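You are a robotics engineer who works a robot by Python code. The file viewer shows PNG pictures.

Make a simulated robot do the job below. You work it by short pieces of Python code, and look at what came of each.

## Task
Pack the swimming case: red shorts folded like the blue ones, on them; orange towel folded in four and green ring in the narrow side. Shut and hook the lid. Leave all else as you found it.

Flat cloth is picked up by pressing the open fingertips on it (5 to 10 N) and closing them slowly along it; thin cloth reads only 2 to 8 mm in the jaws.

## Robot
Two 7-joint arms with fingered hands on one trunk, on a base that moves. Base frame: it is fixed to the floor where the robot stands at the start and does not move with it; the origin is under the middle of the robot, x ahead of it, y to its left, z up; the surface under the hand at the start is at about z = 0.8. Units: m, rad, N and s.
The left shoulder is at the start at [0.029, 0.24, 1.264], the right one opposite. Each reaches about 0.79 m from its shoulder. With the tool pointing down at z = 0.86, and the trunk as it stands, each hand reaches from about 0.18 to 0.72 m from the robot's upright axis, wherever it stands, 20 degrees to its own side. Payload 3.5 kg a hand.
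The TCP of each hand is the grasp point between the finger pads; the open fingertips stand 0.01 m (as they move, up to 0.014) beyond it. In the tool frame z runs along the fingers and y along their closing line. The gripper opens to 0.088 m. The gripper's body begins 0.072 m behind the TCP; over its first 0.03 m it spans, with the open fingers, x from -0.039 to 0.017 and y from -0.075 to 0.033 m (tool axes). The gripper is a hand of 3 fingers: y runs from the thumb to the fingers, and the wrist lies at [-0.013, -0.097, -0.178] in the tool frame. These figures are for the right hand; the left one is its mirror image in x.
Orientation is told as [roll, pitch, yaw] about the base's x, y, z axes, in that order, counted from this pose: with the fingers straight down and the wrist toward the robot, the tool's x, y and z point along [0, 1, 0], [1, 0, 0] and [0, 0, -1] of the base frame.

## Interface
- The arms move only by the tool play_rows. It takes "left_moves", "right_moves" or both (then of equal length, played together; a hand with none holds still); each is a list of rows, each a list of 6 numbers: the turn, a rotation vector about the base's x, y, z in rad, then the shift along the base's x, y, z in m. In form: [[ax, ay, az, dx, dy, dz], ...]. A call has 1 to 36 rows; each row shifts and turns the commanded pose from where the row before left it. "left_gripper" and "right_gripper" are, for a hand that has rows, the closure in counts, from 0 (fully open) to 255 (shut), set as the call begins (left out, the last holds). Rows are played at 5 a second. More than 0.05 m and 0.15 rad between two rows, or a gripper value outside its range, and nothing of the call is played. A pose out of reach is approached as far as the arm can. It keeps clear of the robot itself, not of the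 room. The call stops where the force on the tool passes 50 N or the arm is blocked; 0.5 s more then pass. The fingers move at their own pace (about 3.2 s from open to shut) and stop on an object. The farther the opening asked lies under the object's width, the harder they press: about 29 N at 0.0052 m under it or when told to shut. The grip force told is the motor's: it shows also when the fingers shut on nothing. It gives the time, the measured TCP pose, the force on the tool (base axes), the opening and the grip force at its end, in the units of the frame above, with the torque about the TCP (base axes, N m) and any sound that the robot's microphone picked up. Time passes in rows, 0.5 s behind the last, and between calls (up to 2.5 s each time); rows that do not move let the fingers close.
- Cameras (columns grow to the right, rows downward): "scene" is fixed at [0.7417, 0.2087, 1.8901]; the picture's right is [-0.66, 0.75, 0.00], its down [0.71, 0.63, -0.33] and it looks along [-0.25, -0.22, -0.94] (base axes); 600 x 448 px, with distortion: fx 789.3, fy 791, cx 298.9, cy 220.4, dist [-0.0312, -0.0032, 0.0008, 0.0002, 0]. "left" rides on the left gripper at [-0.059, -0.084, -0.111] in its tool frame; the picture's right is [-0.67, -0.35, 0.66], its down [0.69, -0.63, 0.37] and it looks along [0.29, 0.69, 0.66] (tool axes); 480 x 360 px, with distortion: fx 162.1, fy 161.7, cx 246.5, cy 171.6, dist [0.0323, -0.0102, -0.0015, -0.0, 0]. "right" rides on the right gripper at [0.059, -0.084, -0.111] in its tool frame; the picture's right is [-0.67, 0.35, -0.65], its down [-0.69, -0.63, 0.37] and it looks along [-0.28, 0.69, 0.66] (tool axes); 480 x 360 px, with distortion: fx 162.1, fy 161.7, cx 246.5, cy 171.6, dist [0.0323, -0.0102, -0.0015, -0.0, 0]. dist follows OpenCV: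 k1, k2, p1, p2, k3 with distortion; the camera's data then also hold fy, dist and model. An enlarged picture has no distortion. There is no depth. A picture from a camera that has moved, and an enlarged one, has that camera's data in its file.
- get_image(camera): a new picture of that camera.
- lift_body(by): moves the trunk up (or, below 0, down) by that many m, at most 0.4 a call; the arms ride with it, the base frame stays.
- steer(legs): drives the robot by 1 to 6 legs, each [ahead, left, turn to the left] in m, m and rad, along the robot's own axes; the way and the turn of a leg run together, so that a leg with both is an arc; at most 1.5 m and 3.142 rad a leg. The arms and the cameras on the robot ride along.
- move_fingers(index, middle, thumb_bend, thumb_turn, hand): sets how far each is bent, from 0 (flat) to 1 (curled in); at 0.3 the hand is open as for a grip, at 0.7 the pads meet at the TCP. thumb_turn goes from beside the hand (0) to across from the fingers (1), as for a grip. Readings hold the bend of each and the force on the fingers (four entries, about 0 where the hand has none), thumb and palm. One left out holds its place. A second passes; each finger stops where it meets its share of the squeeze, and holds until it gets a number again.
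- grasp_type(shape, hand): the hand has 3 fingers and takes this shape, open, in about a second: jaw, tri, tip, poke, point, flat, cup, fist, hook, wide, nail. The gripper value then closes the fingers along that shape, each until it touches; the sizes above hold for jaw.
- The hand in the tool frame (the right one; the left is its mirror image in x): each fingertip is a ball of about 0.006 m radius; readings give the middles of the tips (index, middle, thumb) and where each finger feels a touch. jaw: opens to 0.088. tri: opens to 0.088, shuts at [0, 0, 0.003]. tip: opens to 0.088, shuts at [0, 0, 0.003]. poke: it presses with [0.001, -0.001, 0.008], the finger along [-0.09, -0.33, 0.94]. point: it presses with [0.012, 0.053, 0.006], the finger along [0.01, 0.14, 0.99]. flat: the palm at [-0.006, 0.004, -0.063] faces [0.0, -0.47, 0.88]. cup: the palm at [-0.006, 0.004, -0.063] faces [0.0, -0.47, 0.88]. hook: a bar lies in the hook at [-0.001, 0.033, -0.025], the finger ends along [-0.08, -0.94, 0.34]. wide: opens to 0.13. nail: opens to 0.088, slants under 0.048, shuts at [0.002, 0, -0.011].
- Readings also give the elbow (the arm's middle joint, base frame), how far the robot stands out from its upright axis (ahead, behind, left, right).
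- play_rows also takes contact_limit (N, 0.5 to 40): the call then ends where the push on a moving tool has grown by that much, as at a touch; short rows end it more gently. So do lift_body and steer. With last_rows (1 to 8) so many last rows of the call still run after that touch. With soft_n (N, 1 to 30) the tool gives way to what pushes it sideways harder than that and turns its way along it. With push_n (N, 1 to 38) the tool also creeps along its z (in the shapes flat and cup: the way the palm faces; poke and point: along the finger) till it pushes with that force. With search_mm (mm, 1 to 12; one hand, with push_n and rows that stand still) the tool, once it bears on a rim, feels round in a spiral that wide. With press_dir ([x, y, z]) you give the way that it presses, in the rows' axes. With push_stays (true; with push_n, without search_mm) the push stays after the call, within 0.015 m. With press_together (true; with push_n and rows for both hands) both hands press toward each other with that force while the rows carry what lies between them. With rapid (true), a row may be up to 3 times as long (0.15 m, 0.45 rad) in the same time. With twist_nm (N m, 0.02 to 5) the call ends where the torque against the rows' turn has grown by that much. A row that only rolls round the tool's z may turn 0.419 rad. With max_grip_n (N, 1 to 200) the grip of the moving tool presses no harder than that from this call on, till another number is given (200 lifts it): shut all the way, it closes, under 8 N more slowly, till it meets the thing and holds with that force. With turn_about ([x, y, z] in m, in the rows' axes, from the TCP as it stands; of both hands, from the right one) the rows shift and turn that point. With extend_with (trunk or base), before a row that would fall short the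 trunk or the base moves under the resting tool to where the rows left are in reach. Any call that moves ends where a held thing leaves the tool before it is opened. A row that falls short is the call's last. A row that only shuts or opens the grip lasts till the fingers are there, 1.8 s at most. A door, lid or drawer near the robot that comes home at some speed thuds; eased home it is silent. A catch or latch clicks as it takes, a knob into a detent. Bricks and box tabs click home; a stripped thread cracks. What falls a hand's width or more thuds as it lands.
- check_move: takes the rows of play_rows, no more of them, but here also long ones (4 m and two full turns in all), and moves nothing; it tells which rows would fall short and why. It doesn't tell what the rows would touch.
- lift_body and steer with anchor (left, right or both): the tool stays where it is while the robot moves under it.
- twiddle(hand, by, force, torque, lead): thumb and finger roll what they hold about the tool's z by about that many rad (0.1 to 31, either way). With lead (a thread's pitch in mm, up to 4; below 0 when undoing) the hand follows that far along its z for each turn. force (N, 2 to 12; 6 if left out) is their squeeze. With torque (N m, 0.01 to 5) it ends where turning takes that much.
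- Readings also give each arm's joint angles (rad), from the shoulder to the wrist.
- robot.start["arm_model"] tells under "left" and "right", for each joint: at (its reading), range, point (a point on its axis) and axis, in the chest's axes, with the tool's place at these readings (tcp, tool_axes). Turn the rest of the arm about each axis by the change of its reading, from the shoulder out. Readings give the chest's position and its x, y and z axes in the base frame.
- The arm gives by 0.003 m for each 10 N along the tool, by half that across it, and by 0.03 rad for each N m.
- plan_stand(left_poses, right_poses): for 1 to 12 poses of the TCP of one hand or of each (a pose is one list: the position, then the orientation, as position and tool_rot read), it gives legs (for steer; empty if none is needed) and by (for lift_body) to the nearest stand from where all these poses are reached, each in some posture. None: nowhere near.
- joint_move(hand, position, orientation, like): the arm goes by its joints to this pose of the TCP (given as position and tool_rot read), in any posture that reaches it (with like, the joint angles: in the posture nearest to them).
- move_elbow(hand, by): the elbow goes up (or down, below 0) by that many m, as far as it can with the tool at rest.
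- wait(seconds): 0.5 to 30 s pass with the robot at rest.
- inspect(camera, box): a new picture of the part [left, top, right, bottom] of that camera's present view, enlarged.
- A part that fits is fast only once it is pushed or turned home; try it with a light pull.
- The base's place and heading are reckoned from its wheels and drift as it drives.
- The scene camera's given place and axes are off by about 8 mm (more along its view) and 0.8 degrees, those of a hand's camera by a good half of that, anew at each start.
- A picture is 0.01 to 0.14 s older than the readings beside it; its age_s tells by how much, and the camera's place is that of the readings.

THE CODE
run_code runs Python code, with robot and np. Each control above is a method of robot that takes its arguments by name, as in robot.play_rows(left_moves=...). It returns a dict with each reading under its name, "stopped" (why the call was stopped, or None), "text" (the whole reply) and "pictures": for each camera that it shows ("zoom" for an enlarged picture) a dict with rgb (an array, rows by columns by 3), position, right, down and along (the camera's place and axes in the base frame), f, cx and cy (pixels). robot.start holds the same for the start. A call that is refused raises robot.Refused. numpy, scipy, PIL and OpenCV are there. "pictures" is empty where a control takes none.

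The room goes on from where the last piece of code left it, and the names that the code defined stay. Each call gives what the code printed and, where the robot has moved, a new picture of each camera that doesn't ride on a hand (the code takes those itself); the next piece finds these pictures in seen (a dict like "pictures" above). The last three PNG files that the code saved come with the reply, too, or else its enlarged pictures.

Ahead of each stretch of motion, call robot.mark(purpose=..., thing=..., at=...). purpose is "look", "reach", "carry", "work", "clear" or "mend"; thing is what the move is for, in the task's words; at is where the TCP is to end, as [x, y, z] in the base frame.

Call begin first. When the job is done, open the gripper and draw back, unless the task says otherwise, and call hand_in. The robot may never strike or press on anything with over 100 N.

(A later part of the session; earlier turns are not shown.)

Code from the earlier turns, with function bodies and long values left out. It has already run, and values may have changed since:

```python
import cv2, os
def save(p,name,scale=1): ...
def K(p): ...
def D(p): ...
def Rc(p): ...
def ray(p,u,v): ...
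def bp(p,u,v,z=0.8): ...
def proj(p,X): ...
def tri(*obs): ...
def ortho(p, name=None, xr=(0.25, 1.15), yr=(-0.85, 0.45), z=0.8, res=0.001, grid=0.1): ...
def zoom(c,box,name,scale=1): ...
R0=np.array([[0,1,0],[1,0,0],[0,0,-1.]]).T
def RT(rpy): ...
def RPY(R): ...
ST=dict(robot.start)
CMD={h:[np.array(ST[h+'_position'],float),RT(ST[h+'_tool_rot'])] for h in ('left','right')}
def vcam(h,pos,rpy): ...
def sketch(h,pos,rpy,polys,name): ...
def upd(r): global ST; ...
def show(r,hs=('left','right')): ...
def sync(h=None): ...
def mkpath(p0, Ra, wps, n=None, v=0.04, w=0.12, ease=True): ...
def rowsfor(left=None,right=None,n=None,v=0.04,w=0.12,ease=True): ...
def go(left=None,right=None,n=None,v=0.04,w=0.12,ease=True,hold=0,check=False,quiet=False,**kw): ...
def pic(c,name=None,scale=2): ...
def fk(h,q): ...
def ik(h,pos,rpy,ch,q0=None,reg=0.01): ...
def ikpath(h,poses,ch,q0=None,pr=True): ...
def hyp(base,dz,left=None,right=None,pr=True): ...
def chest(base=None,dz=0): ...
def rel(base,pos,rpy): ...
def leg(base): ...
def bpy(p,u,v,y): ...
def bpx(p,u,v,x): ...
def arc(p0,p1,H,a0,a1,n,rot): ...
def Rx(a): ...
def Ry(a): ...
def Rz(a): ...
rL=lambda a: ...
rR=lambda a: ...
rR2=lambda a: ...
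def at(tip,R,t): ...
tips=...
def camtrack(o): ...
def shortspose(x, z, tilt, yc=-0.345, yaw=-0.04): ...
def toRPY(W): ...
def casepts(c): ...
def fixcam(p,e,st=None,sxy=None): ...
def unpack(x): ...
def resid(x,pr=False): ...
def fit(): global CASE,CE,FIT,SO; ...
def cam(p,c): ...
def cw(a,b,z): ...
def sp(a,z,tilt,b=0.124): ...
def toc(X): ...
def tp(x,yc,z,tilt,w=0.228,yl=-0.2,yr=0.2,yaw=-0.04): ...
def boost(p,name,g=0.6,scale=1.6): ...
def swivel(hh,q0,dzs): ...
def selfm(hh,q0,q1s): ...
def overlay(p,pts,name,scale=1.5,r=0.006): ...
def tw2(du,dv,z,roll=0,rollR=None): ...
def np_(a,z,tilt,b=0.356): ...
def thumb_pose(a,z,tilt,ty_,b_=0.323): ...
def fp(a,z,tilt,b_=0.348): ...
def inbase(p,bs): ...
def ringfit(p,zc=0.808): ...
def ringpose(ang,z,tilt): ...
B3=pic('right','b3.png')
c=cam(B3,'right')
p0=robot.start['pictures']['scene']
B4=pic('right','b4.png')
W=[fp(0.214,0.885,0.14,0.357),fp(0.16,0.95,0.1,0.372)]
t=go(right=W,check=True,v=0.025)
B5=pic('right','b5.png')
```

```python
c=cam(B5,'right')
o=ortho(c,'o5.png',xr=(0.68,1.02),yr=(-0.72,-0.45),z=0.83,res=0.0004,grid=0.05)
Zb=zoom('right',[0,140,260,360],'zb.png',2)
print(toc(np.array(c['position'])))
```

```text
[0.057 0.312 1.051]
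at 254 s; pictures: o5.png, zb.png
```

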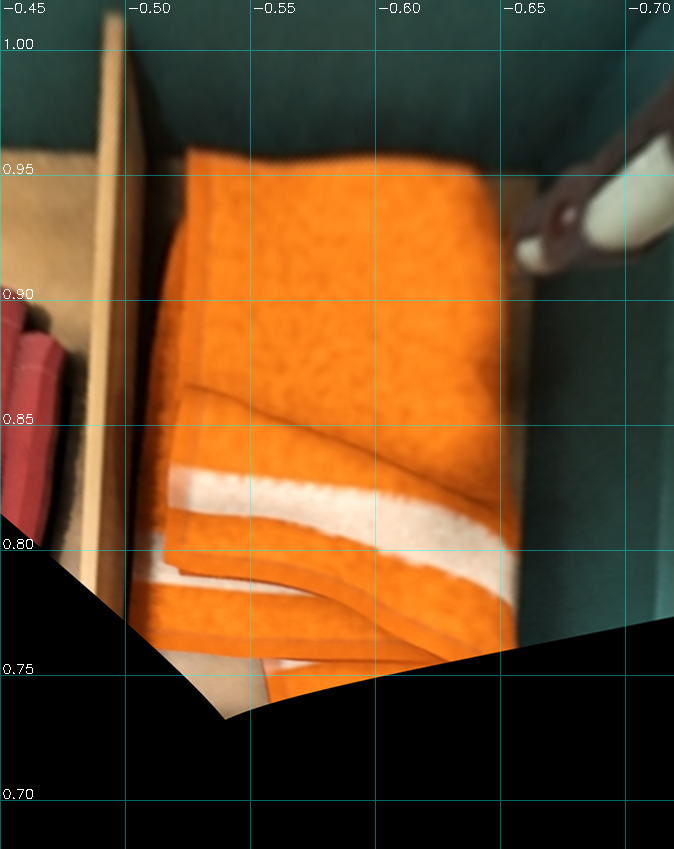

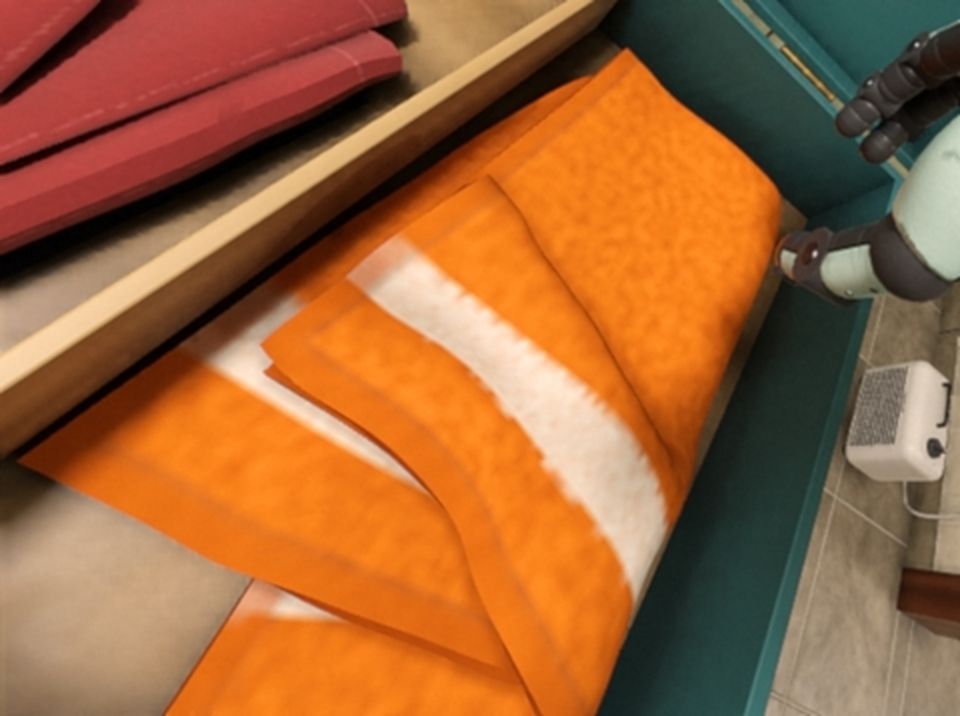

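```python
c4=cam(B4,'right');c5=cam(B5,'right')
for nm,p4,p5 in (('pleatL',(293,409),(264,392)),('strFar',(138,528),(208,432)),('strNear',(38,612),(172,457)),('farL',(441,269),(355,311)),('divider',(433,180),(360,255))):
    print(nm,tri((c4,p4[0]/2,p4[1]/2),(c5,p5[0]/2,p5[1]/2)))
def fing_pose(P,tilt,yaw=CASE[2],yf=0.037):
    R=Rz(yaw)@Ry(-tilt)@R0
    return (np.array(P)-R@np.array([-0.002,yf,0.003]),R)
for tl in (-0.3,-0.2,-0.1):
    W=[fing_pose([0.89,-0.56,0.89],tl),fing_pose([0.885,-0.555,0.836],tl),fing_pose([0.81,-0.54,0.836],tl),fing_pose([0.83,-0.56,0.93],tl)]
    print(tl); go(right=W,check=True,v=0.02)
print({k:ST[k] for k in ST if 'joint' in k or 'elbow' in k})
```

```text
pleatL (array([ 0.8575, -0.5253,  0.8506]), [0.0, 0.0])
strFar (array([ 0.8273, -0.5211,  0.8538]), [0.0007, 0.0007])
strNear (array([ 0.8152, -0.5187,  0.8435]), [0.0001, 0.0001])
farL (array([ 0.9312, -0.5287,  0.8621]), [0.0012, 0.0012])
divider (array([ 0.9737, -0.5013,  0.8657]), [0.0, 0.0])
-0.3
every row is in reach
right fingertips at the last pose, as now bent (base frame): [[0.821, -0.554, 0.932], [0.82, -0.568, 0.932], [0.771, -0.556, 0.948]]
-0.2
every row is in reach
right fingertips at the last pose, as now bent (base frame): [[0.82, -0.554, 0.93], [0.82, -0.568, 0.93], [0.769, -0.556, 0.941]]
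-0.1
every row is in reach
right fingertips at the last pose, as now bent (base frame): [[0.82, -0.554, 0.929], [0.819, -0.568, 0.929], [0.768, -0.556, 0.935]]
{'left_joint angles': [0.819, 0.506, 0.117, 1.532, 1.258, -1.709, 0.257], 'left_elbow': [0.25, 0.117, 0.968], 'right_joint angles': [1.782, 1.744, -2.094, 1.639, 1.25, -0.656, 1.339], 'right_elbow': [0.52, -0.719, 1.244], "right joints allow a turn about the tool's z of": [2.094, -0.175]}
at 254 s; pictures: scene
```

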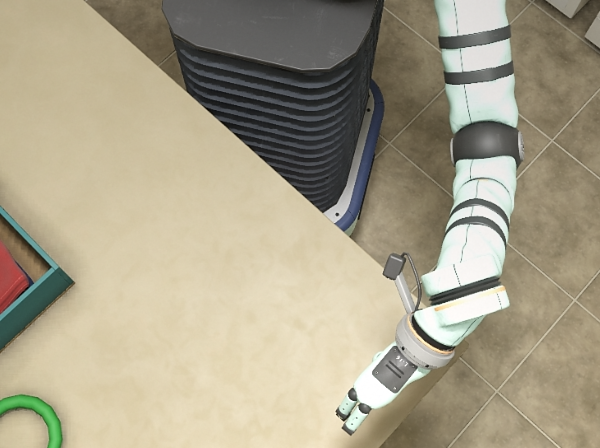

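```python
tl=-0.3
robot.mark(purpose='mend',thing='orange towel',at=list(fing_pose([0.81,-0.54,0.837],tl)[0]))
r=go(right=[fing_pose([0.892,-0.562,0.885],tl),fing_pose([0.885,-0.555,0.837],tl)],v=0.02,right_gripper=70)
print(tips('right'))
B6=pic('right','b6.png')
```

```text
t 255.7 stopped None
right pos [0.8515, -0.5519, 0.8491] rot [0.005, 0.297, -0.045] F [0.2, 0.9, 1.5] w 0.0618 g 0.0 ff [0.0, 0.1, 0.0, 0.1, 0.1, 0.1]
right joints allow a turn about the tool's z of [1.571, -1.222]
[[ 0.8865 -0.5487  0.8352]
 [ 0.8864 -0.5623  0.8347]
 [ 0.8139 -0.55    0.8591]]
at 256 s; pictures: scene, b6.png
```

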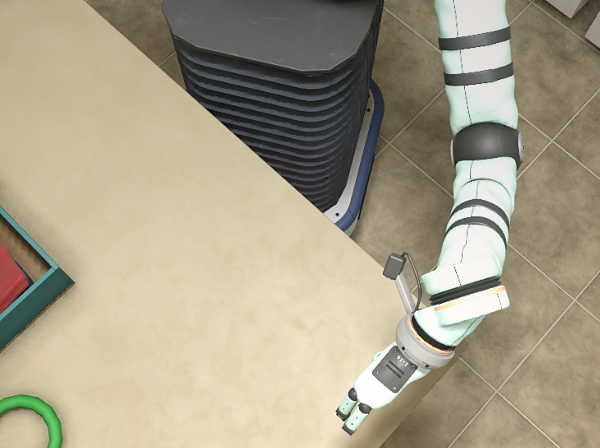

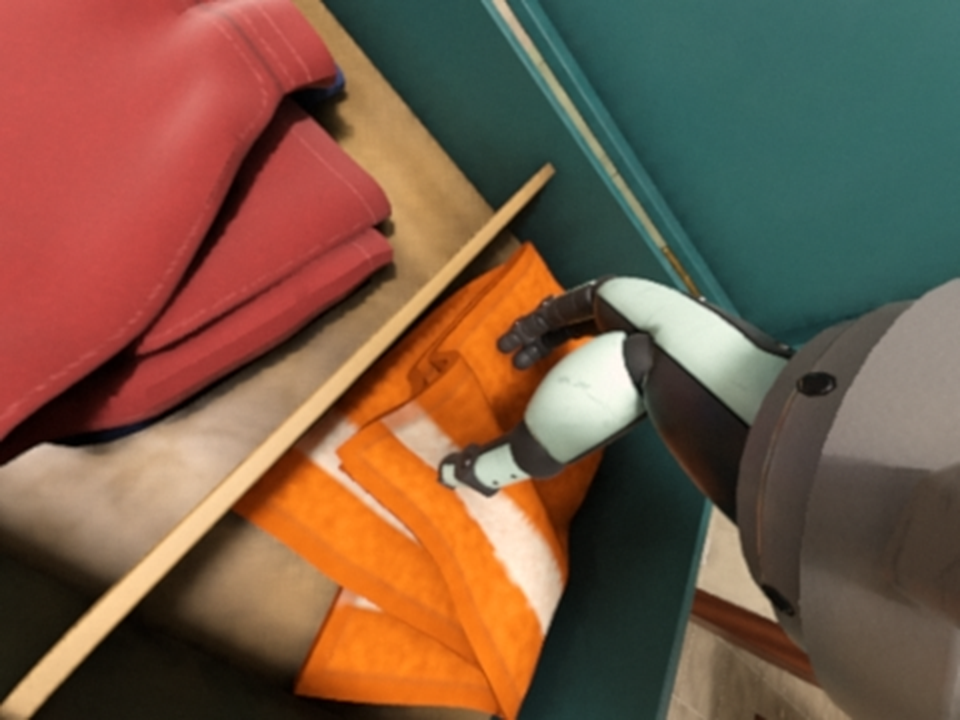

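```python
c6=cam(B6,'right')
o=ortho(c6,'o6.png',xr=(0.68,1.02),yr=(-0.72,-0.45),z=0.813,res=0.0004,grid=0.05)
Z6=zoom('right',[100,150,310,360],'z6.png',2)
print(toc(np.array(c6['position'])))
print(tri((c5,55,327),(c6,170,293.5)), tri((c5,57.5,251),(c6,168,225)))
```

```text
[0.083 0.264 0.985]
(array([ 0.7546, -0.5557,  0.8133]), [0.0007, 0.0007]) (array([ 0.7964, -0.5153,  0.8201]), [0.0001, 0.0001])
at 256 s; pictures: o6.png, z6.png
```

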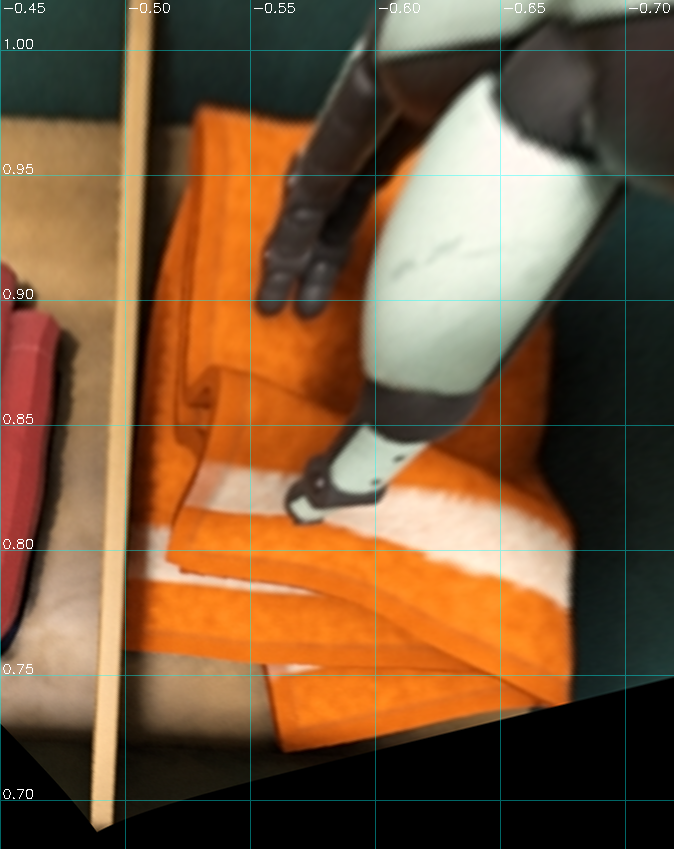

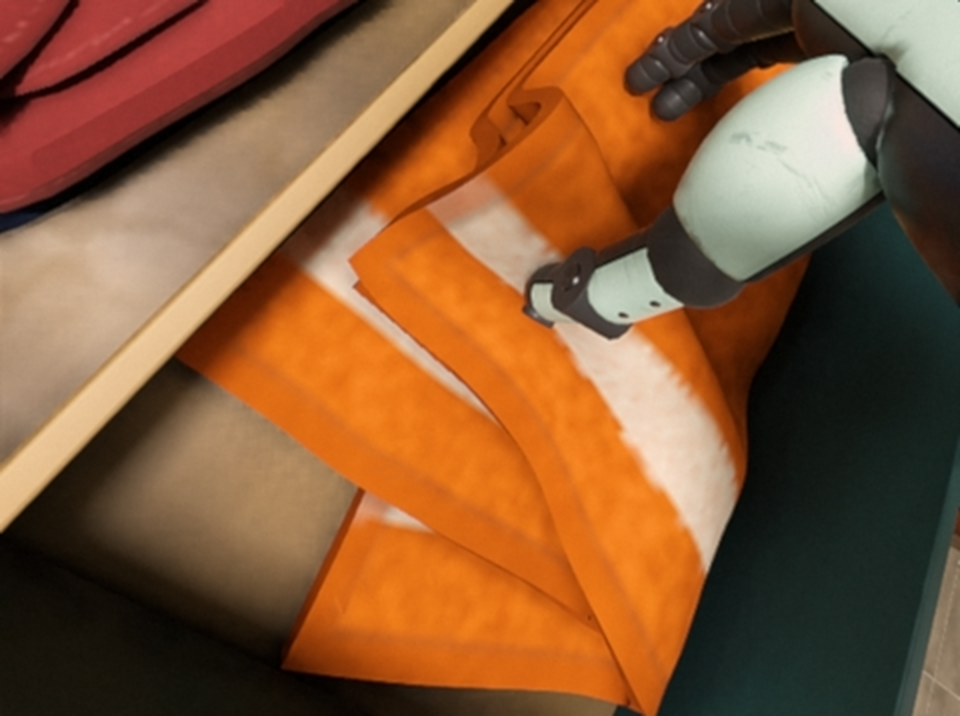

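```python
r=go(right=[fing_pose([0.812,-0.538,0.837],tl)],v=0.01)
print(tips('right'))
B7=pic('right','b7.png')
Z7=zoom('right',[100,120,340,360],'z7.png',2)
```

```text
t 257.8 stopped None
right pos [0.7789, -0.5358, 0.8488] rot [0.005, 0.295, -0.045] F [0.4, 0.2, 0.9] w 0.0621 g 0.2 ff [0.0, 0.0, 0.1, 0.0, 0.0, 0.0]
right joints allow a turn about the tool's z of [1.92, -0.349]
[[ 0.8145 -0.533   0.8349]
 [ 0.8138 -0.5462  0.8345]
 [ 0.7413 -0.5339  0.8587]]
at 258 s; pictures: scene, b7.png, z7.png
```

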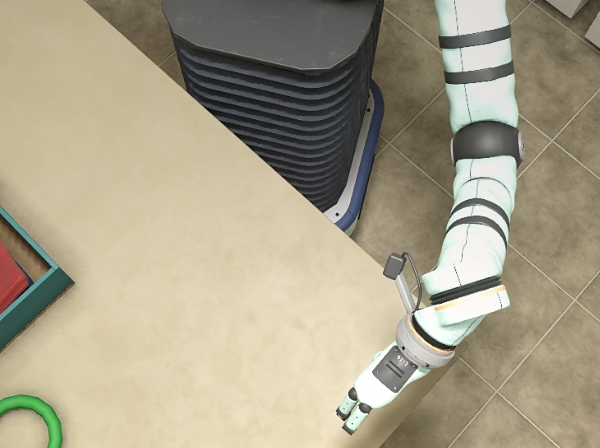

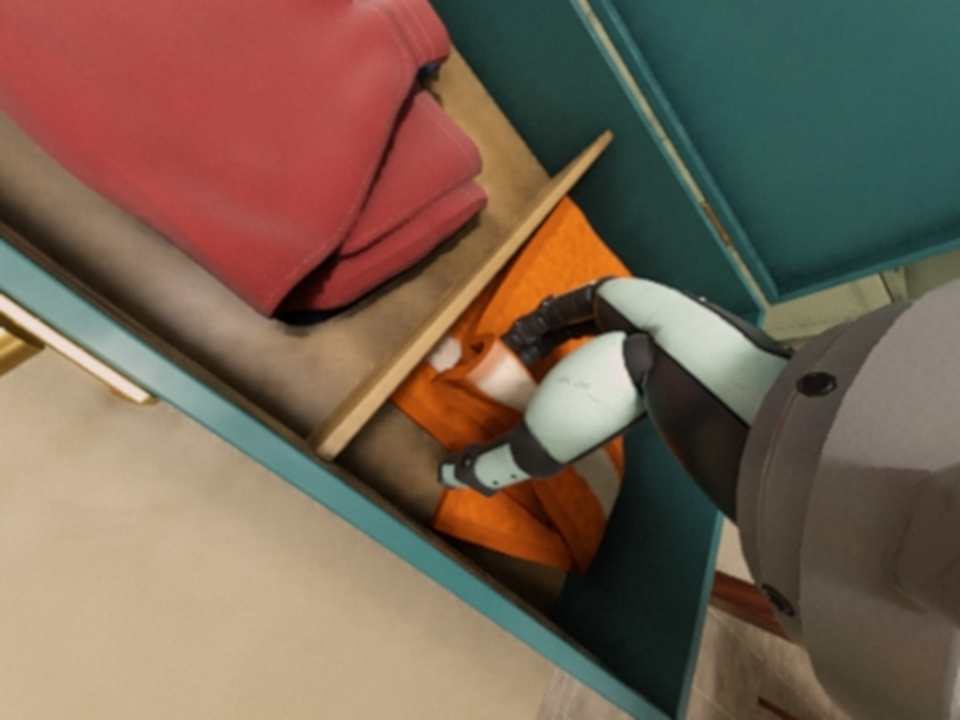

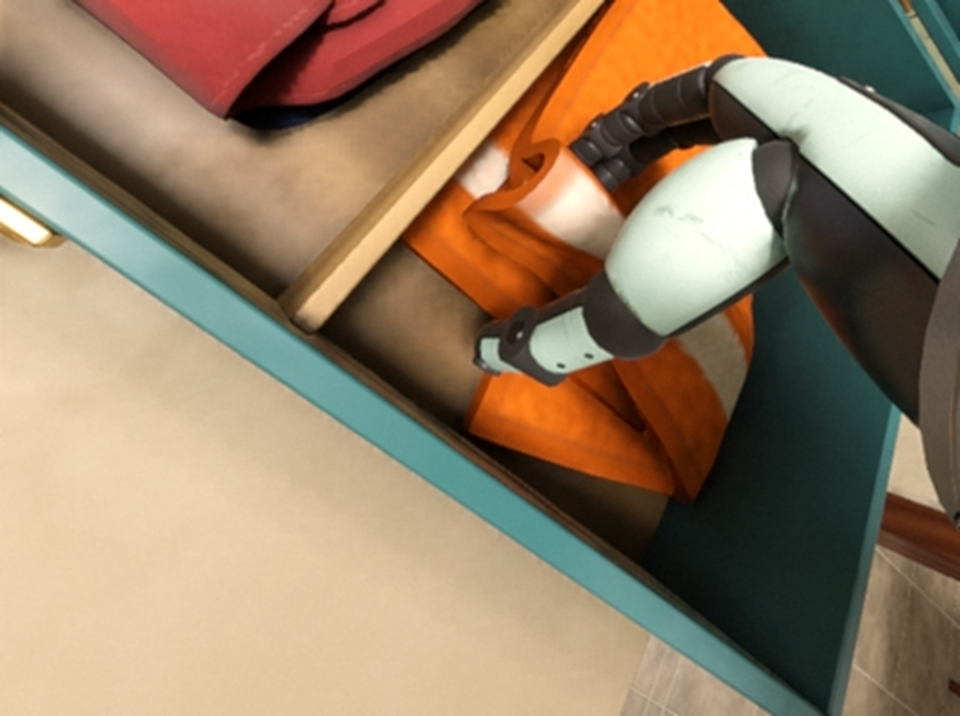

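```python
c7=cam(B7,'right')
print('cam',np.round(c7['position'],3))
Z7b=zoom('right',[185,140,305,260],'z7b.png',2)
cz=cam(Z7,'right')
for nm,(u,v) in dict(corner=(465,212),crestL=(555,140),base=(512,155),l3corner=(402,237),l4corner=(467,428),rightcorner=(692,500)).items():
    print(nm,[np.round(bp(cz,u/2,v/2,z),3).tolist() for z in (0.812,0.825,0.84,0.855)])
o=ortho(cz,'o7.png',xr=(0.68,1.02),yr=(-0.72,-0.45),z=0.825,res=0.0004,grid=0.05)
```

```text
cam [ 0.726 -0.473  0.985]
corner [[0.778, -0.518, 0.812], [0.774, -0.514, 0.825], [0.77, -0.51, 0.84], [0.765, -0.507, 0.855]]
crestL [[0.827, -0.531, 0.812], [0.819, -0.526, 0.825], [0.811, -0.521, 0.84], [0.802, -0.516, 0.855]]
base [[0.808, -0.519, 0.812], [0.802, -0.516, 0.825], [0.795, -0.512, 0.84], [0.788, -0.508, 0.855]]
l3corner [[0.757, -0.505, 0.812], [0.755, -0.503, 0.825], [0.752, -0.5, 0.84], [0.749, -0.497, 0.855]]
l4corner [[0.72, -0.564, 0.812], [0.72, -0.557, 0.825], [0.721, -0.549, 0.84], [0.721, -0.541, 0.855]]
rightcorner [[0.743, -0.676, 0.812], [0.742, -0.661, 0.825], [0.74, -0.643, 0.84], [0.739, -0.626, 0.855]]
at 258 s; pictures: z7b.png, o7.png
```

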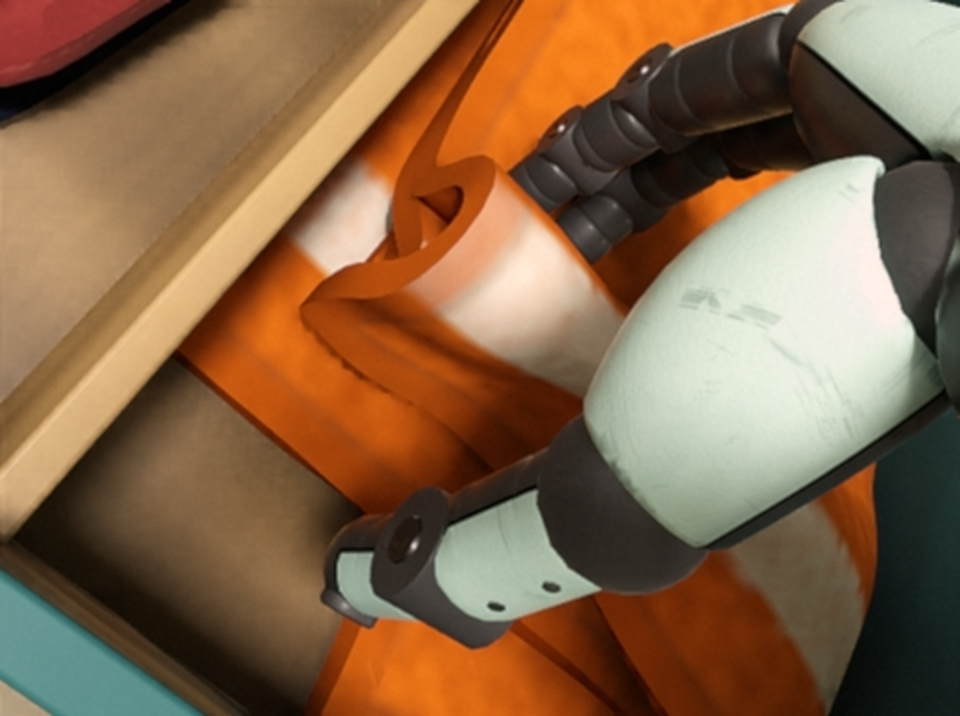

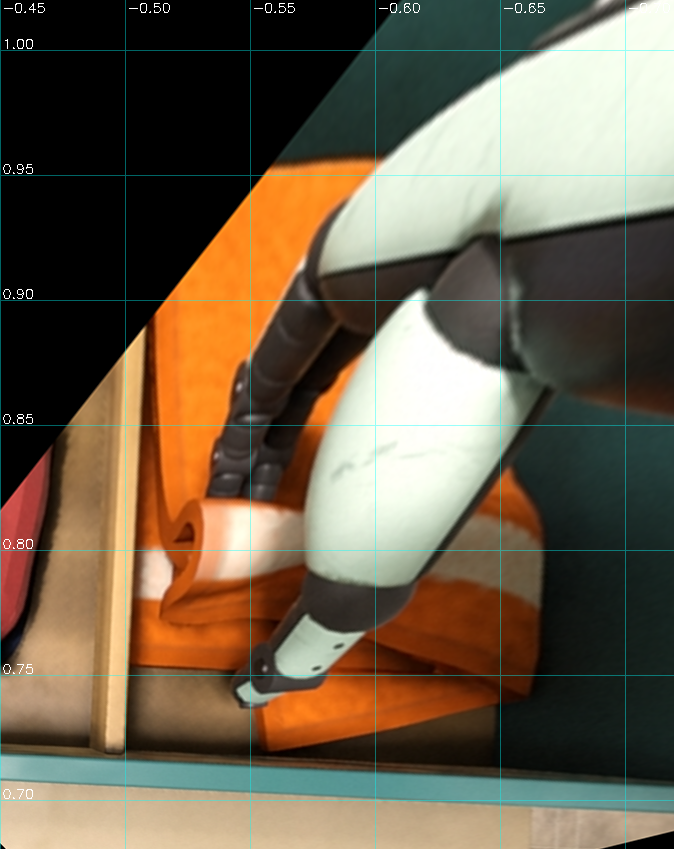

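```python
Rt=CMD['right'][1]
W=[(np.array([0.776,-0.535,0.858]),Rt),(np.array([0.768,-0.535,0.875]),Rt),(np.array([0.760,-0.540,0.90]),Rt),(np.array([0.765,-0.555,0.92]),Rt)]
t=go(right=W,check=True,v=0.01)
if 'every row' in t: r=go(right=W,v=0.01,right_gripper=120,hold=1)
B8=pic('right','b8.png')
Z8=zoom('right',[150,130,350,280],'z8.png',2)
```

```text
every row is in reach
right fingertips at the last pose, as now bent (base frame): [[0.801, -0.553, 0.904], [0.801, -0.567, 0.904], [0.728, -0.554, 0.928]]
t 260.1 stopped None
right pos [0.7661, -0.556, 0.9183] rot [0.007, 0.295, -0.044] F [-0.7, 1.1, 0.2] w 0.0454 g 0.1 ff [0.0, 0.0, 0.1, 0.0, 0.1, 0.0]
right joints allow a turn about the tool's z of [1.745, -1.047]
at 260 s; pictures: scene, b8.png, z8.png
```

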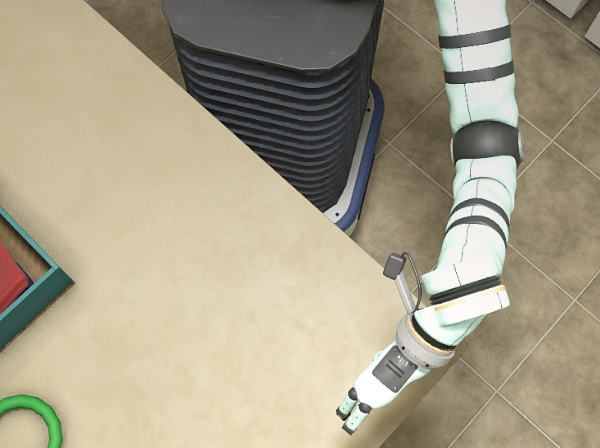

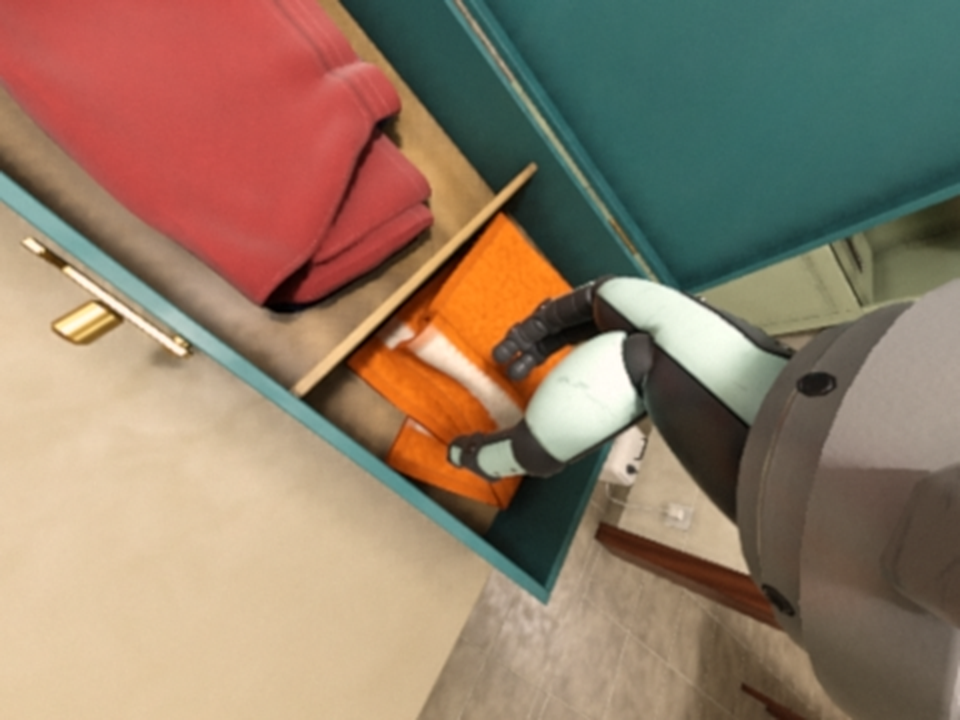

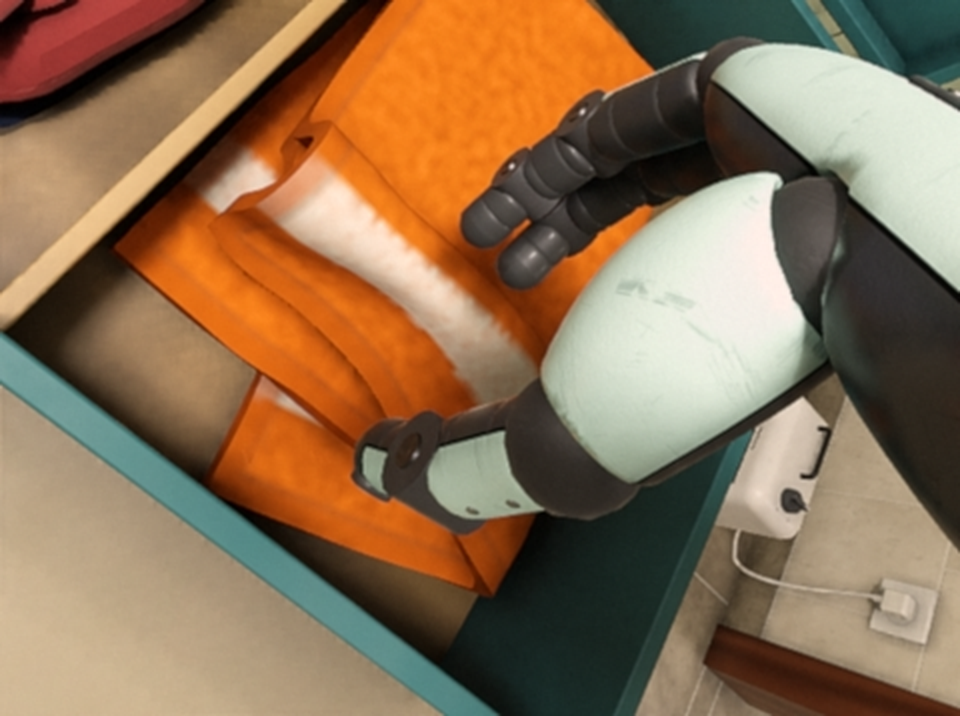

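```python
robot.mark(purpose='mend',thing='orange towel',at=[0.75,-0.535,0.82])
r=upd(robot.grasp_type(shape='poke',hand='right'))
print(r['text'])
B9=pic('right','b9.png')
PK=np.array([0.001,-0.001,0.008])
def poke_pose(P,R): return (np.array(P)-R@PK,R)
for tl in (-0.35,-0.45):
  for yw in (CASE[2],0.3):
    R=Ry(-tl)@Rz(yw)@R0
    W=[poke_pose([0.745,-0.575,0.87],R),poke_pose([0.736,-0.577,0.808],R),poke_pose([0.748,-0.535,0.808],R)]
    print(tl,yw); go(right=W,check=True,v=0.02)
```

```text
t: 261.7
left_position: [0.6053, 0.1978, 0.9675]
left_tool_rot: [0.002, -0.199, 0.002]
left_contact_force: [-0.7, 3.1, 0.6]
left_moment: [-0.26, 0.02, -0.11]
left_width: 0.037
left_grasp_force: 0.2
left_shape: jaw
left_bend: [0.54, 0.53, 0.53, 1.0]
left_finger forces: [0.1, 0.1, 0.1, 0.1, 0.0, 0.0]
left_fingertips: [[-0.0047, 0.0238, 0.0035], [0.0086, 0.0239, 0.0045], [0.0002, -0.0251, 0.0018]]
left_joint angles: [0.817, 0.506, 0.117, 1.532, 1.257, -1.709, 0.257]
left_elbow: [0.249, 0.117, 0.968]
right_position: [0.7659, -0.5557, 0.9181]
right_tool_rot: [0.005, 0.295, -0.045]
right_contact_force: [-0.7, 1.1, 0.1]
right_moment: [-0.37, 0.13, -0.22]
right_width: 0.0
right_grasp_force: 0.1
right_shape: poke
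right_bend: [0.64, 0.9, 1.0, 0.95]
right_finger forces: [0.1, 0.0, 0.1, 0.0, 0.0, 0.0]
right_fingertips: [[0.001, 0.0068, 0.004], [-0.0086, -0.0032, -0.0359], [0.0091, 0.0014, -0.033]]
right_joint angles: [1.827, 1.761, -2.091, 1.831, 1.721, -0.995, 1.253]
right_elbow: [0.515, -0.722, 1.248]
trunk travel left (down, up): [-0.228, 0.226]
robot x, y, heading: [0.1582, -0.3212, 0.454]
stands out: [0.68, 0.26, 0.42, 0.58]
chest position: [0.1709, -0.3171, 1.1519]
chest axes: [[0.8878, 0.4389, -0.1383], [-0.4431, 0.8965, 0.0007], [0.1243, 0.0606, 0.9904]]
-0.35 -0.04606003619474116
every row is in reach
right fingertips at the last pose, as now bent (base frame): [[0.758, -0.537, 0.807], [0.761, -0.545, 0.848], [0.765, -0.528, 0.844]]
-0.35 0.3
every row is in reach
right fingertips at the last pose, as now bent (base frame): [[0.757, -0.534, 0.808], [0.764, -0.545, 0.847], [0.762, -0.528, 0.845]]
-0.45 -0.04606003619474116
every row is in reach
right fingertips at the last pose, as now bent (base frame): [[0.758, -0.537, 0.806], [0.765, -0.545, 0.846], [0.769, -0.528, 0.842]]
-0.45 0.3
every row is in reach
right fingertips at the last pose, as now bent (base frame): [[0.757, -0.534, 0.807], [0.768, -0.545, 0.845], [0.766, -0.528, 0.843]]
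at 262 s; pictures: scene, b9.png
```

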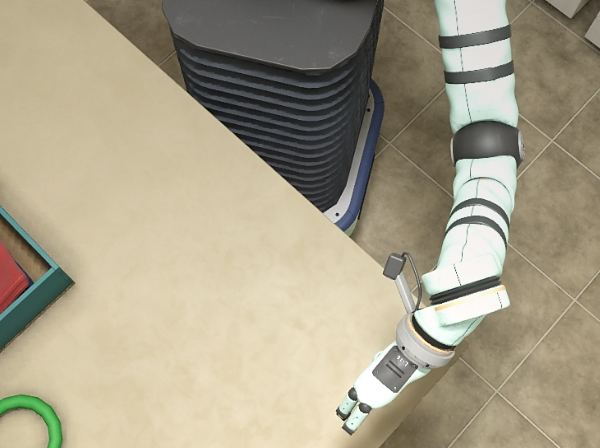

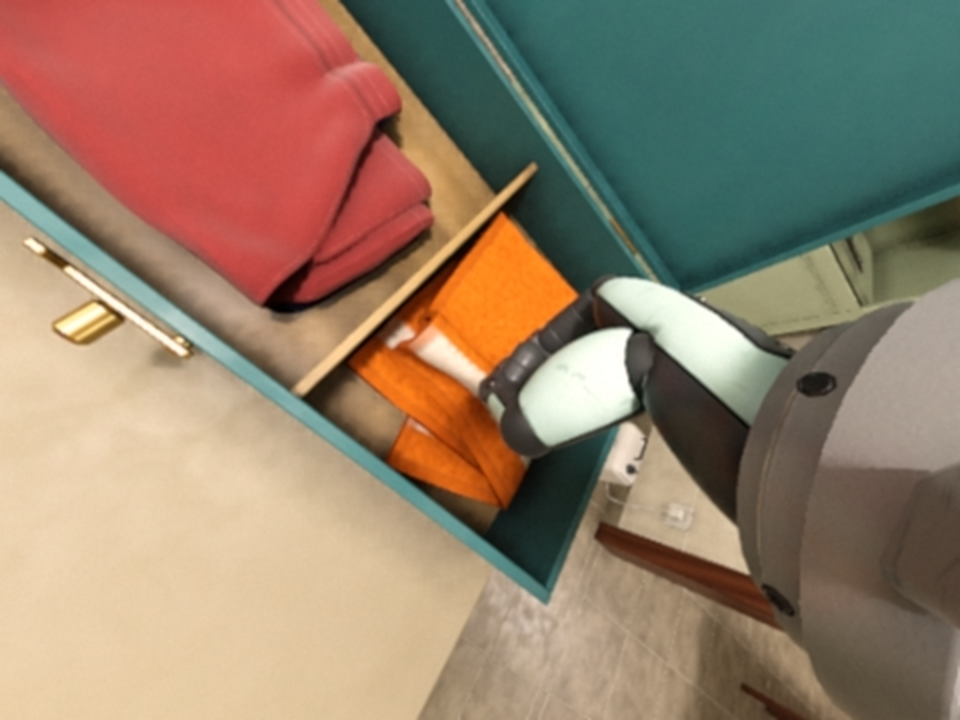

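```python
c9=cam(B9,'right')
Pt=np.array(ST['right_position']);Rt=RT(ST['right_tool_rot'])
def ray(c,u,v):
    a=bp(c,u,v,c['position'][2]-0.1)-np.array(c['position']); return a/np.linalg.norm(a)
def intool(c,u,v,x=0.0):
    o=Rt.T@(np.array(c['position'])-Pt); d=Rt.T@ray(c,u,v); s=(x-o[0])/d[0]; return o+s*d
for uv in ((480,392),(503,430),(520,452),(535,458),(560,443),(600,425),(645,405),(680,470),(735,520)):
    print(uv,[np.round(intool(c9,uv[0]/2,uv[1]/2,x)[1:],3).tolist() for x in (0.0,0.01)])
# front wall's inner top edge and floor edge
c8=cam(B8,'right')
for uv in ((0,175),(298,398),(390,465),(545,592)):
    print(uv,np.round(bp(c8,uv[0]/2,uv[1]/2,0.885),4))
o=ortho(c9,'o9.png',xr=(0.68,0.88),yr=(-0.70,-0.48),z=0.815,res=0.0003,grid=0.02)
```

```text
Traceback (most recent call last):
  File "code114", line 4, in ray
    a=bp(c,u,v,c['position'][2]-0.1)-np.array(c['position']); return a/np.linalg.norm(a)
      ~~^^^^^^^^^^^^^^^^^^^^^^^^^^^^
  File "code2", line 14, in bp
    d=ray(p,u,v); o=np.array(p['position'],float); return o+d*(z-o[2])/d[2]
  File "code114", line 4, in ray
    a=bp(c,u,v,c['position'][2]-0.1)-np.array(c['position']); return a/np.linalg.norm(a)
      ~~^^^^^^^^^^^^^^^^^^^^^^^^^^^^
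  File "code2", line 14, in bp
    d=ray(p,u,v); o=np.array(p['position'],float); return o+d*(z-o[2])/d[2]
RecursionError: maximum recursion depth exceeded
at 262 s; pictures: none, as the robot has not moved
```

```python
import linecache
def ray(p,u,v):
    q=cv2.undistortPointsIter(np.array([[[u,v]]],float),K(p),D(p),None,None,(cv2.TERM_CRITERIA_COUNT|cv2.TERM_CRITERIA_EPS,100,1e-10))[0,0]
    d=Rc(p).T@np.array([q[0],q[1],1.]); return d/np.linalg.norm(d)
for uv in ((480,392),(503,430),(520,452),(535,458),(560,443),(600,425),(645,405),(680,470),(735,520)):
    print(uv,[np.round(intool(c9,uv[0]/2,uv[1]/2,x)[1:],3).tolist() for x in (0.0,0.01)])
c8=cam(B8,'right')
for uv in ((0,175),(298,398),(390,465),(545,592)):
    print(uv,np.round(bp(c8,uv[0]/2,uv[1]/2,0.885),4))
o=ortho(c9,'o9.png',xr=(0.68,0.88),yr=(-0.70,-0.48),z=0.815,res=0.0003,grid=0.02)
```

```text
(480, 392) [[0.007, 0.011], [-0.009, -0.009]]
(503, 430) [[-0.025, -0.022], [-0.036, -0.037]]
(520, 452) [[-0.037, -0.036], [-0.046, -0.049]]
(535, 458) [[-0.041, -0.044], [-0.049, -0.055]]
(560, 443) [[-0.037, -0.053], [-0.046, -0.063]]
(600, 425) [[-0.034, -0.066], [-0.043, -0.074]]
(645, 405) [[-0.03, -0.078], [-0.041, -0.084]]
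(680, 470) [[-0.05, -0.086], [-0.057, -0.091]]
(735, 520) [[-0.06, -0.094], [-0.065, -0.097]]
(0, 175) [ 0.7245 -0.3745  0.885 ]
(298, 398) [ 0.7199 -0.4926  0.885 ]
(390, 465) [ 0.7183 -0.545   0.885 ]
(545, 592) [ 0.7097 -0.6673  0.885 ]
at 262 s; pictures: o9.png
```

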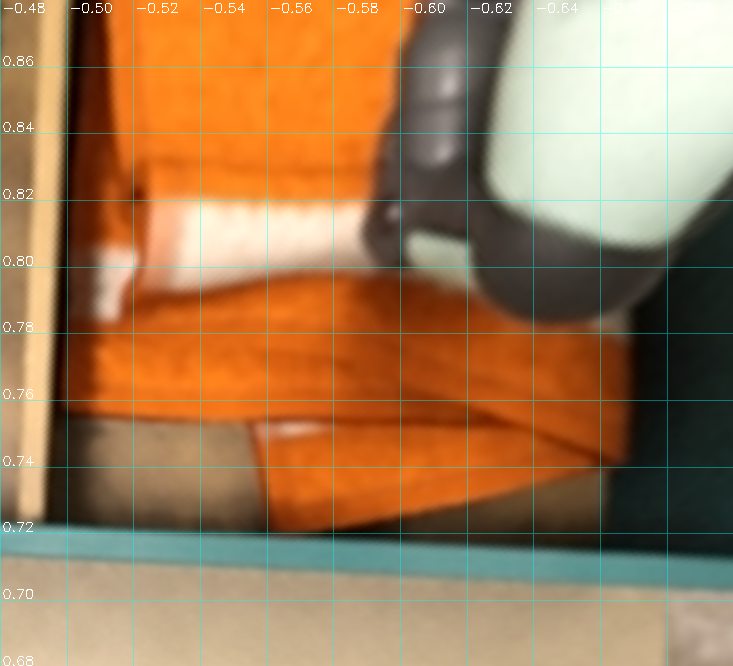

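```python
TI=np.array([0.001,0.0068,0.004])
def tip_pose(P,R): return (np.array(P)-R@TI,R)
Rk=Ry(0.42)@Rz(0.5)@R0
W=[tip_pose([0.747,-0.576,0.87],Rk),tip_pose([0.7405,-0.578,0.826],Rk)]
t=go(right=W+[tip_pose([0.7405,-0.578,0.812],Rk),tip_pose([0.748,-0.535,0.812],Rk)],check=True,v=0.02)
if 'every row' in t:
    r=go(right=W,v=0.02,hold=1)
    print(tips('right'))
    B10=pic('right','b10.png')
```

```text
every row is in reach
right fingertips at the last pose, as now bent (base frame): [[0.749, -0.536, 0.81], [0.761, -0.549, 0.848], [0.756, -0.532, 0.848]]
t 263.8 stopped None
right pos [0.7376, -0.5839, 0.8293] rot [0.209, 0.363, 0.539] F [-0.6, 0.6, 1.5] w 0.0 g 0.1 ff [0.0, 0.1, 0.1, 0.1, 0.0, 0.1]
right joints allow a turn about the tool's z of [2.443, -0.349]
[[ 0.7365 -0.5818  0.8268]
 [ 0.7546 -0.5925  0.8654]
 [ 0.7465 -0.5805  0.8623]]
at 264 s; pictures: scene, b10.png
```

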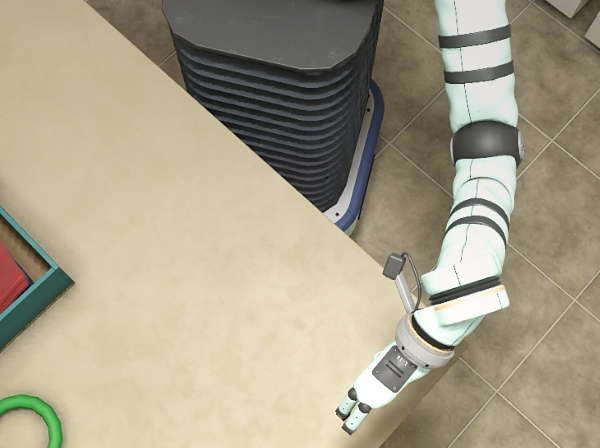

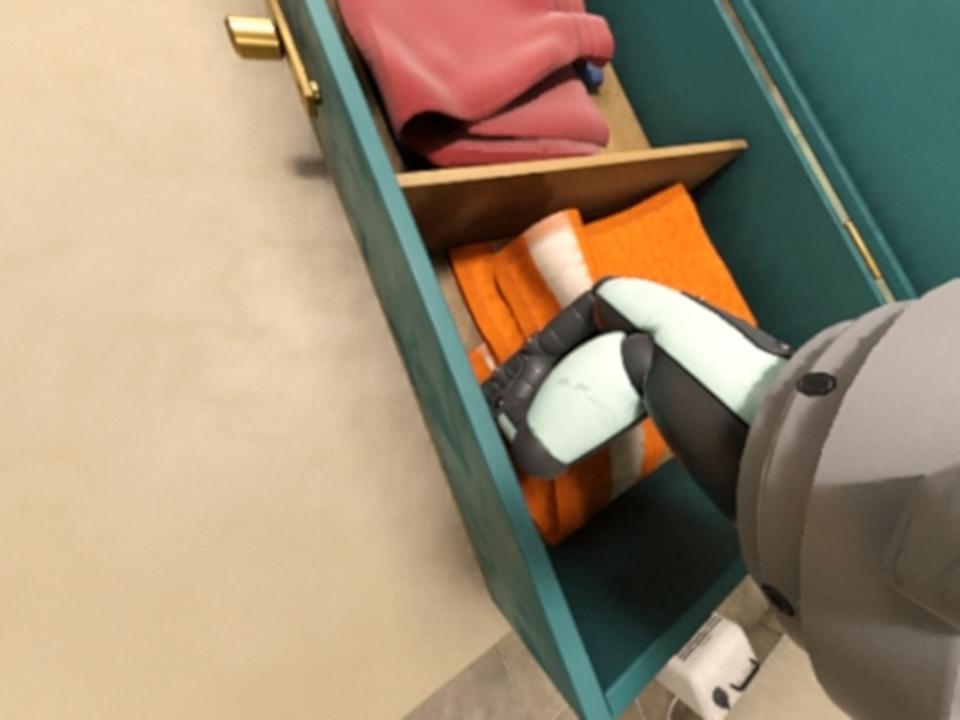

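```python
TI=np.array(ST['right_fingertips'][0]); print(ST['right_fingertips'],ST['right_bend'])
r=go(right=[tip_pose([0.741,-0.579,0.811],Rk)],n=5,ease=False,contact_limit=5)
print(tips('right'),ST['right_bend'])
B11=pic('right','b11.png')
```

```text
[[0.0018, 0.001, 0.0027], [-0.008, -0.0033, -0.0399], [0.0055, -0.003, -0.0338]] [0.71, 0.93, 1.0, 1.0]
t 265.5 stopped stopped in row 5 (right hand): the force on the tool changed by as much as was asked; the commanded pose now lies on the row's line, as far along as the tool got
right pos [0.7429, -0.5818, 0.817] rot [0.209, 0.361, 0.536] F [-0.9, 0.7, 3.4] w 0.0 g 0.2 ff [0.1, 0.0, 0.1, 0.0, 0.0, 0.0]
right joints allow a turn about the tool's z of [0.175, -1.396]
stopped in row 5 (right hand) the force on the tool changed by as much as was asked; the commanded pose now lies on the row's line, as far along as the tool got
[[ 0.741  -0.5816  0.8152]
 [ 0.7598 -0.5905  0.8531]
 [ 0.7522 -0.5785  0.8506]] [0.72, 0.93, 1.0, 1.0]
at 265 s; pictures: scene, b11.png
```

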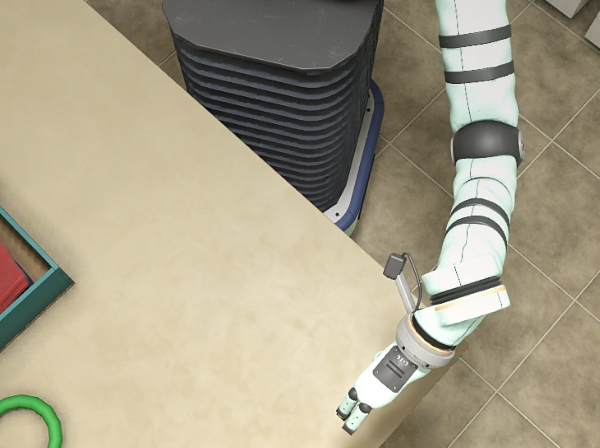

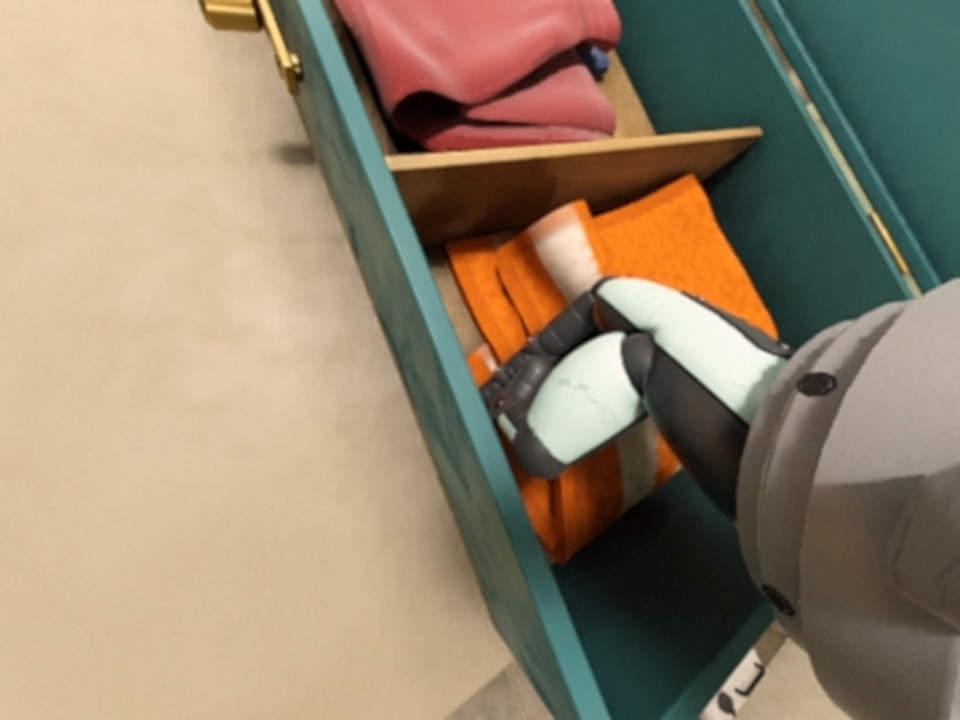

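```python
P,Rq=CMD['right']
W=[(P+np.array([0.008,0.042,0]),Rq)]
t=go(right=W,check=True,n=8)
if 'every row' in t:
    r=go(right=W,n=8,push_n=4,press_dir=[0,0,-1])
    print(tips('right'),ST['right_bend'])
    B12=pic('right','b12.png')
```

```text
every row is in reach
right fingertips at the last pose, as now bent (base frame): [[0.748, -0.54, 0.814], [0.767, -0.549, 0.852], [0.76, -0.538, 0.85]]
t 267.6 stopped None
right pos [0.7506, -0.5409, 0.8165] rot [0.209, 0.363, 0.538] F [-1.6, 0.0, 1.6] w 0.0 g 0.0 ff [0.1, 0.1, 0.0, 0.1, 0.0, 0.1]
right joints allow a turn about the tool's z of [2.443, -1.396]
[[ 0.7477 -0.5403  0.8169]
 [ 0.7667 -0.5492  0.8534]
 [ 0.7598 -0.5375  0.8497]] [0.72, 0.93, 1.0, 1.0]
at 268 s; pictures: scene, b12.png
```

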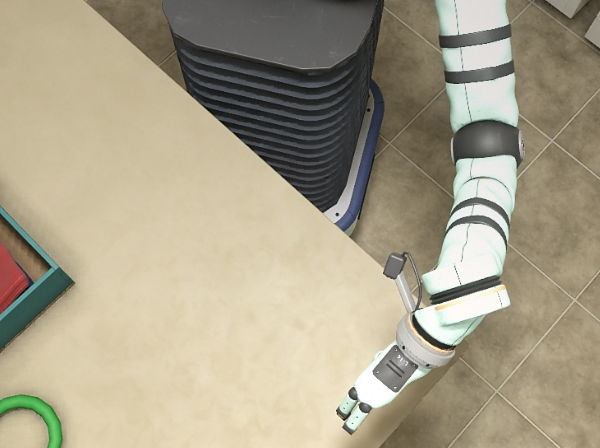

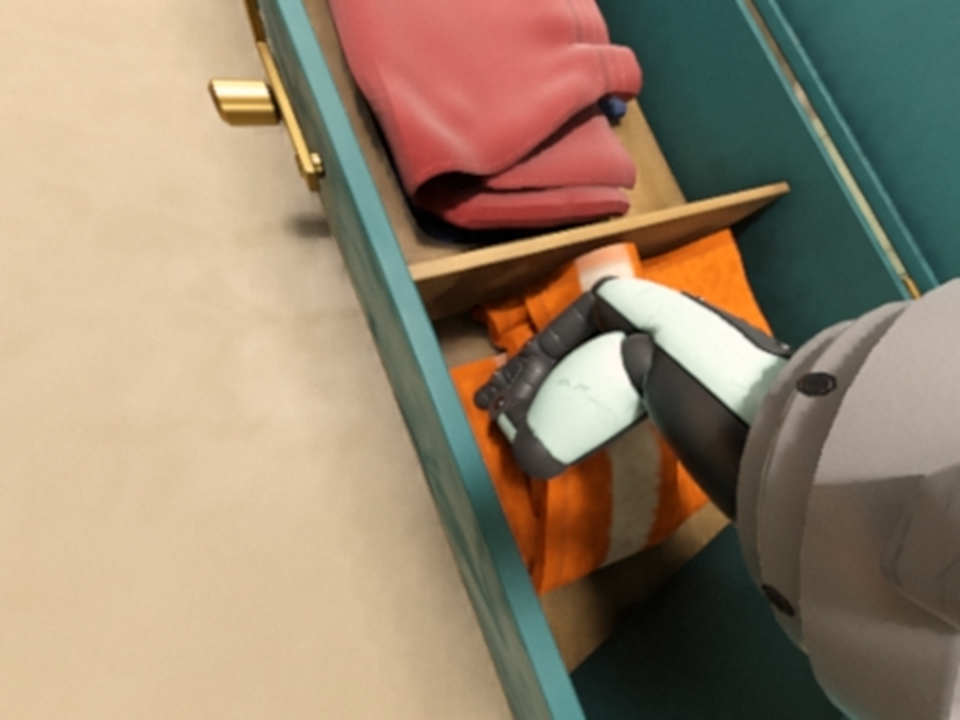

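```python
Rv=Ry(0.3)@Rz(0.15)@R0
W=[tip_pose([0.75,-0.542,0.85],Rk),tip_pose([0.785,-0.565,0.91],Rv)]
t=go(right=W,check=True,v=0.02)
if 'every row' in t:
    r=go(right=W,v=0.02,hold=1)
    B13=pic('right','b13.png'); c13=cam(B13,'right')
    Z13=zoom('right',[150,90,350,290],'z13.png',2)
    o=ortho(cam(Z13,'right'),'o13.png',xr=(0.68,1.0),yr=(-0.70,-0.46),z=0.82,res=0.0004,grid=0.02)
```

```text
every row is in reach
right fingertips at the last pose, as now bent (base frame): [[0.781, -0.565, 0.911], [0.795, -0.574, 0.951], [0.791, -0.562, 0.946]]
t 269.7 stopped None
right pos [0.7848, -0.567, 0.9126] rot [0.051, 0.298, 0.159] F [-0.4, 0.2, 0.5] w 0.0 g 0.1 ff [0.0, 0.0, 0.0, 0.0, 0.1, 0.1]
right joints allow a turn about the tool's z of [2.094, -0.873]
at 270 s; pictures: scene, b13.png, z13.png, o13.png
```

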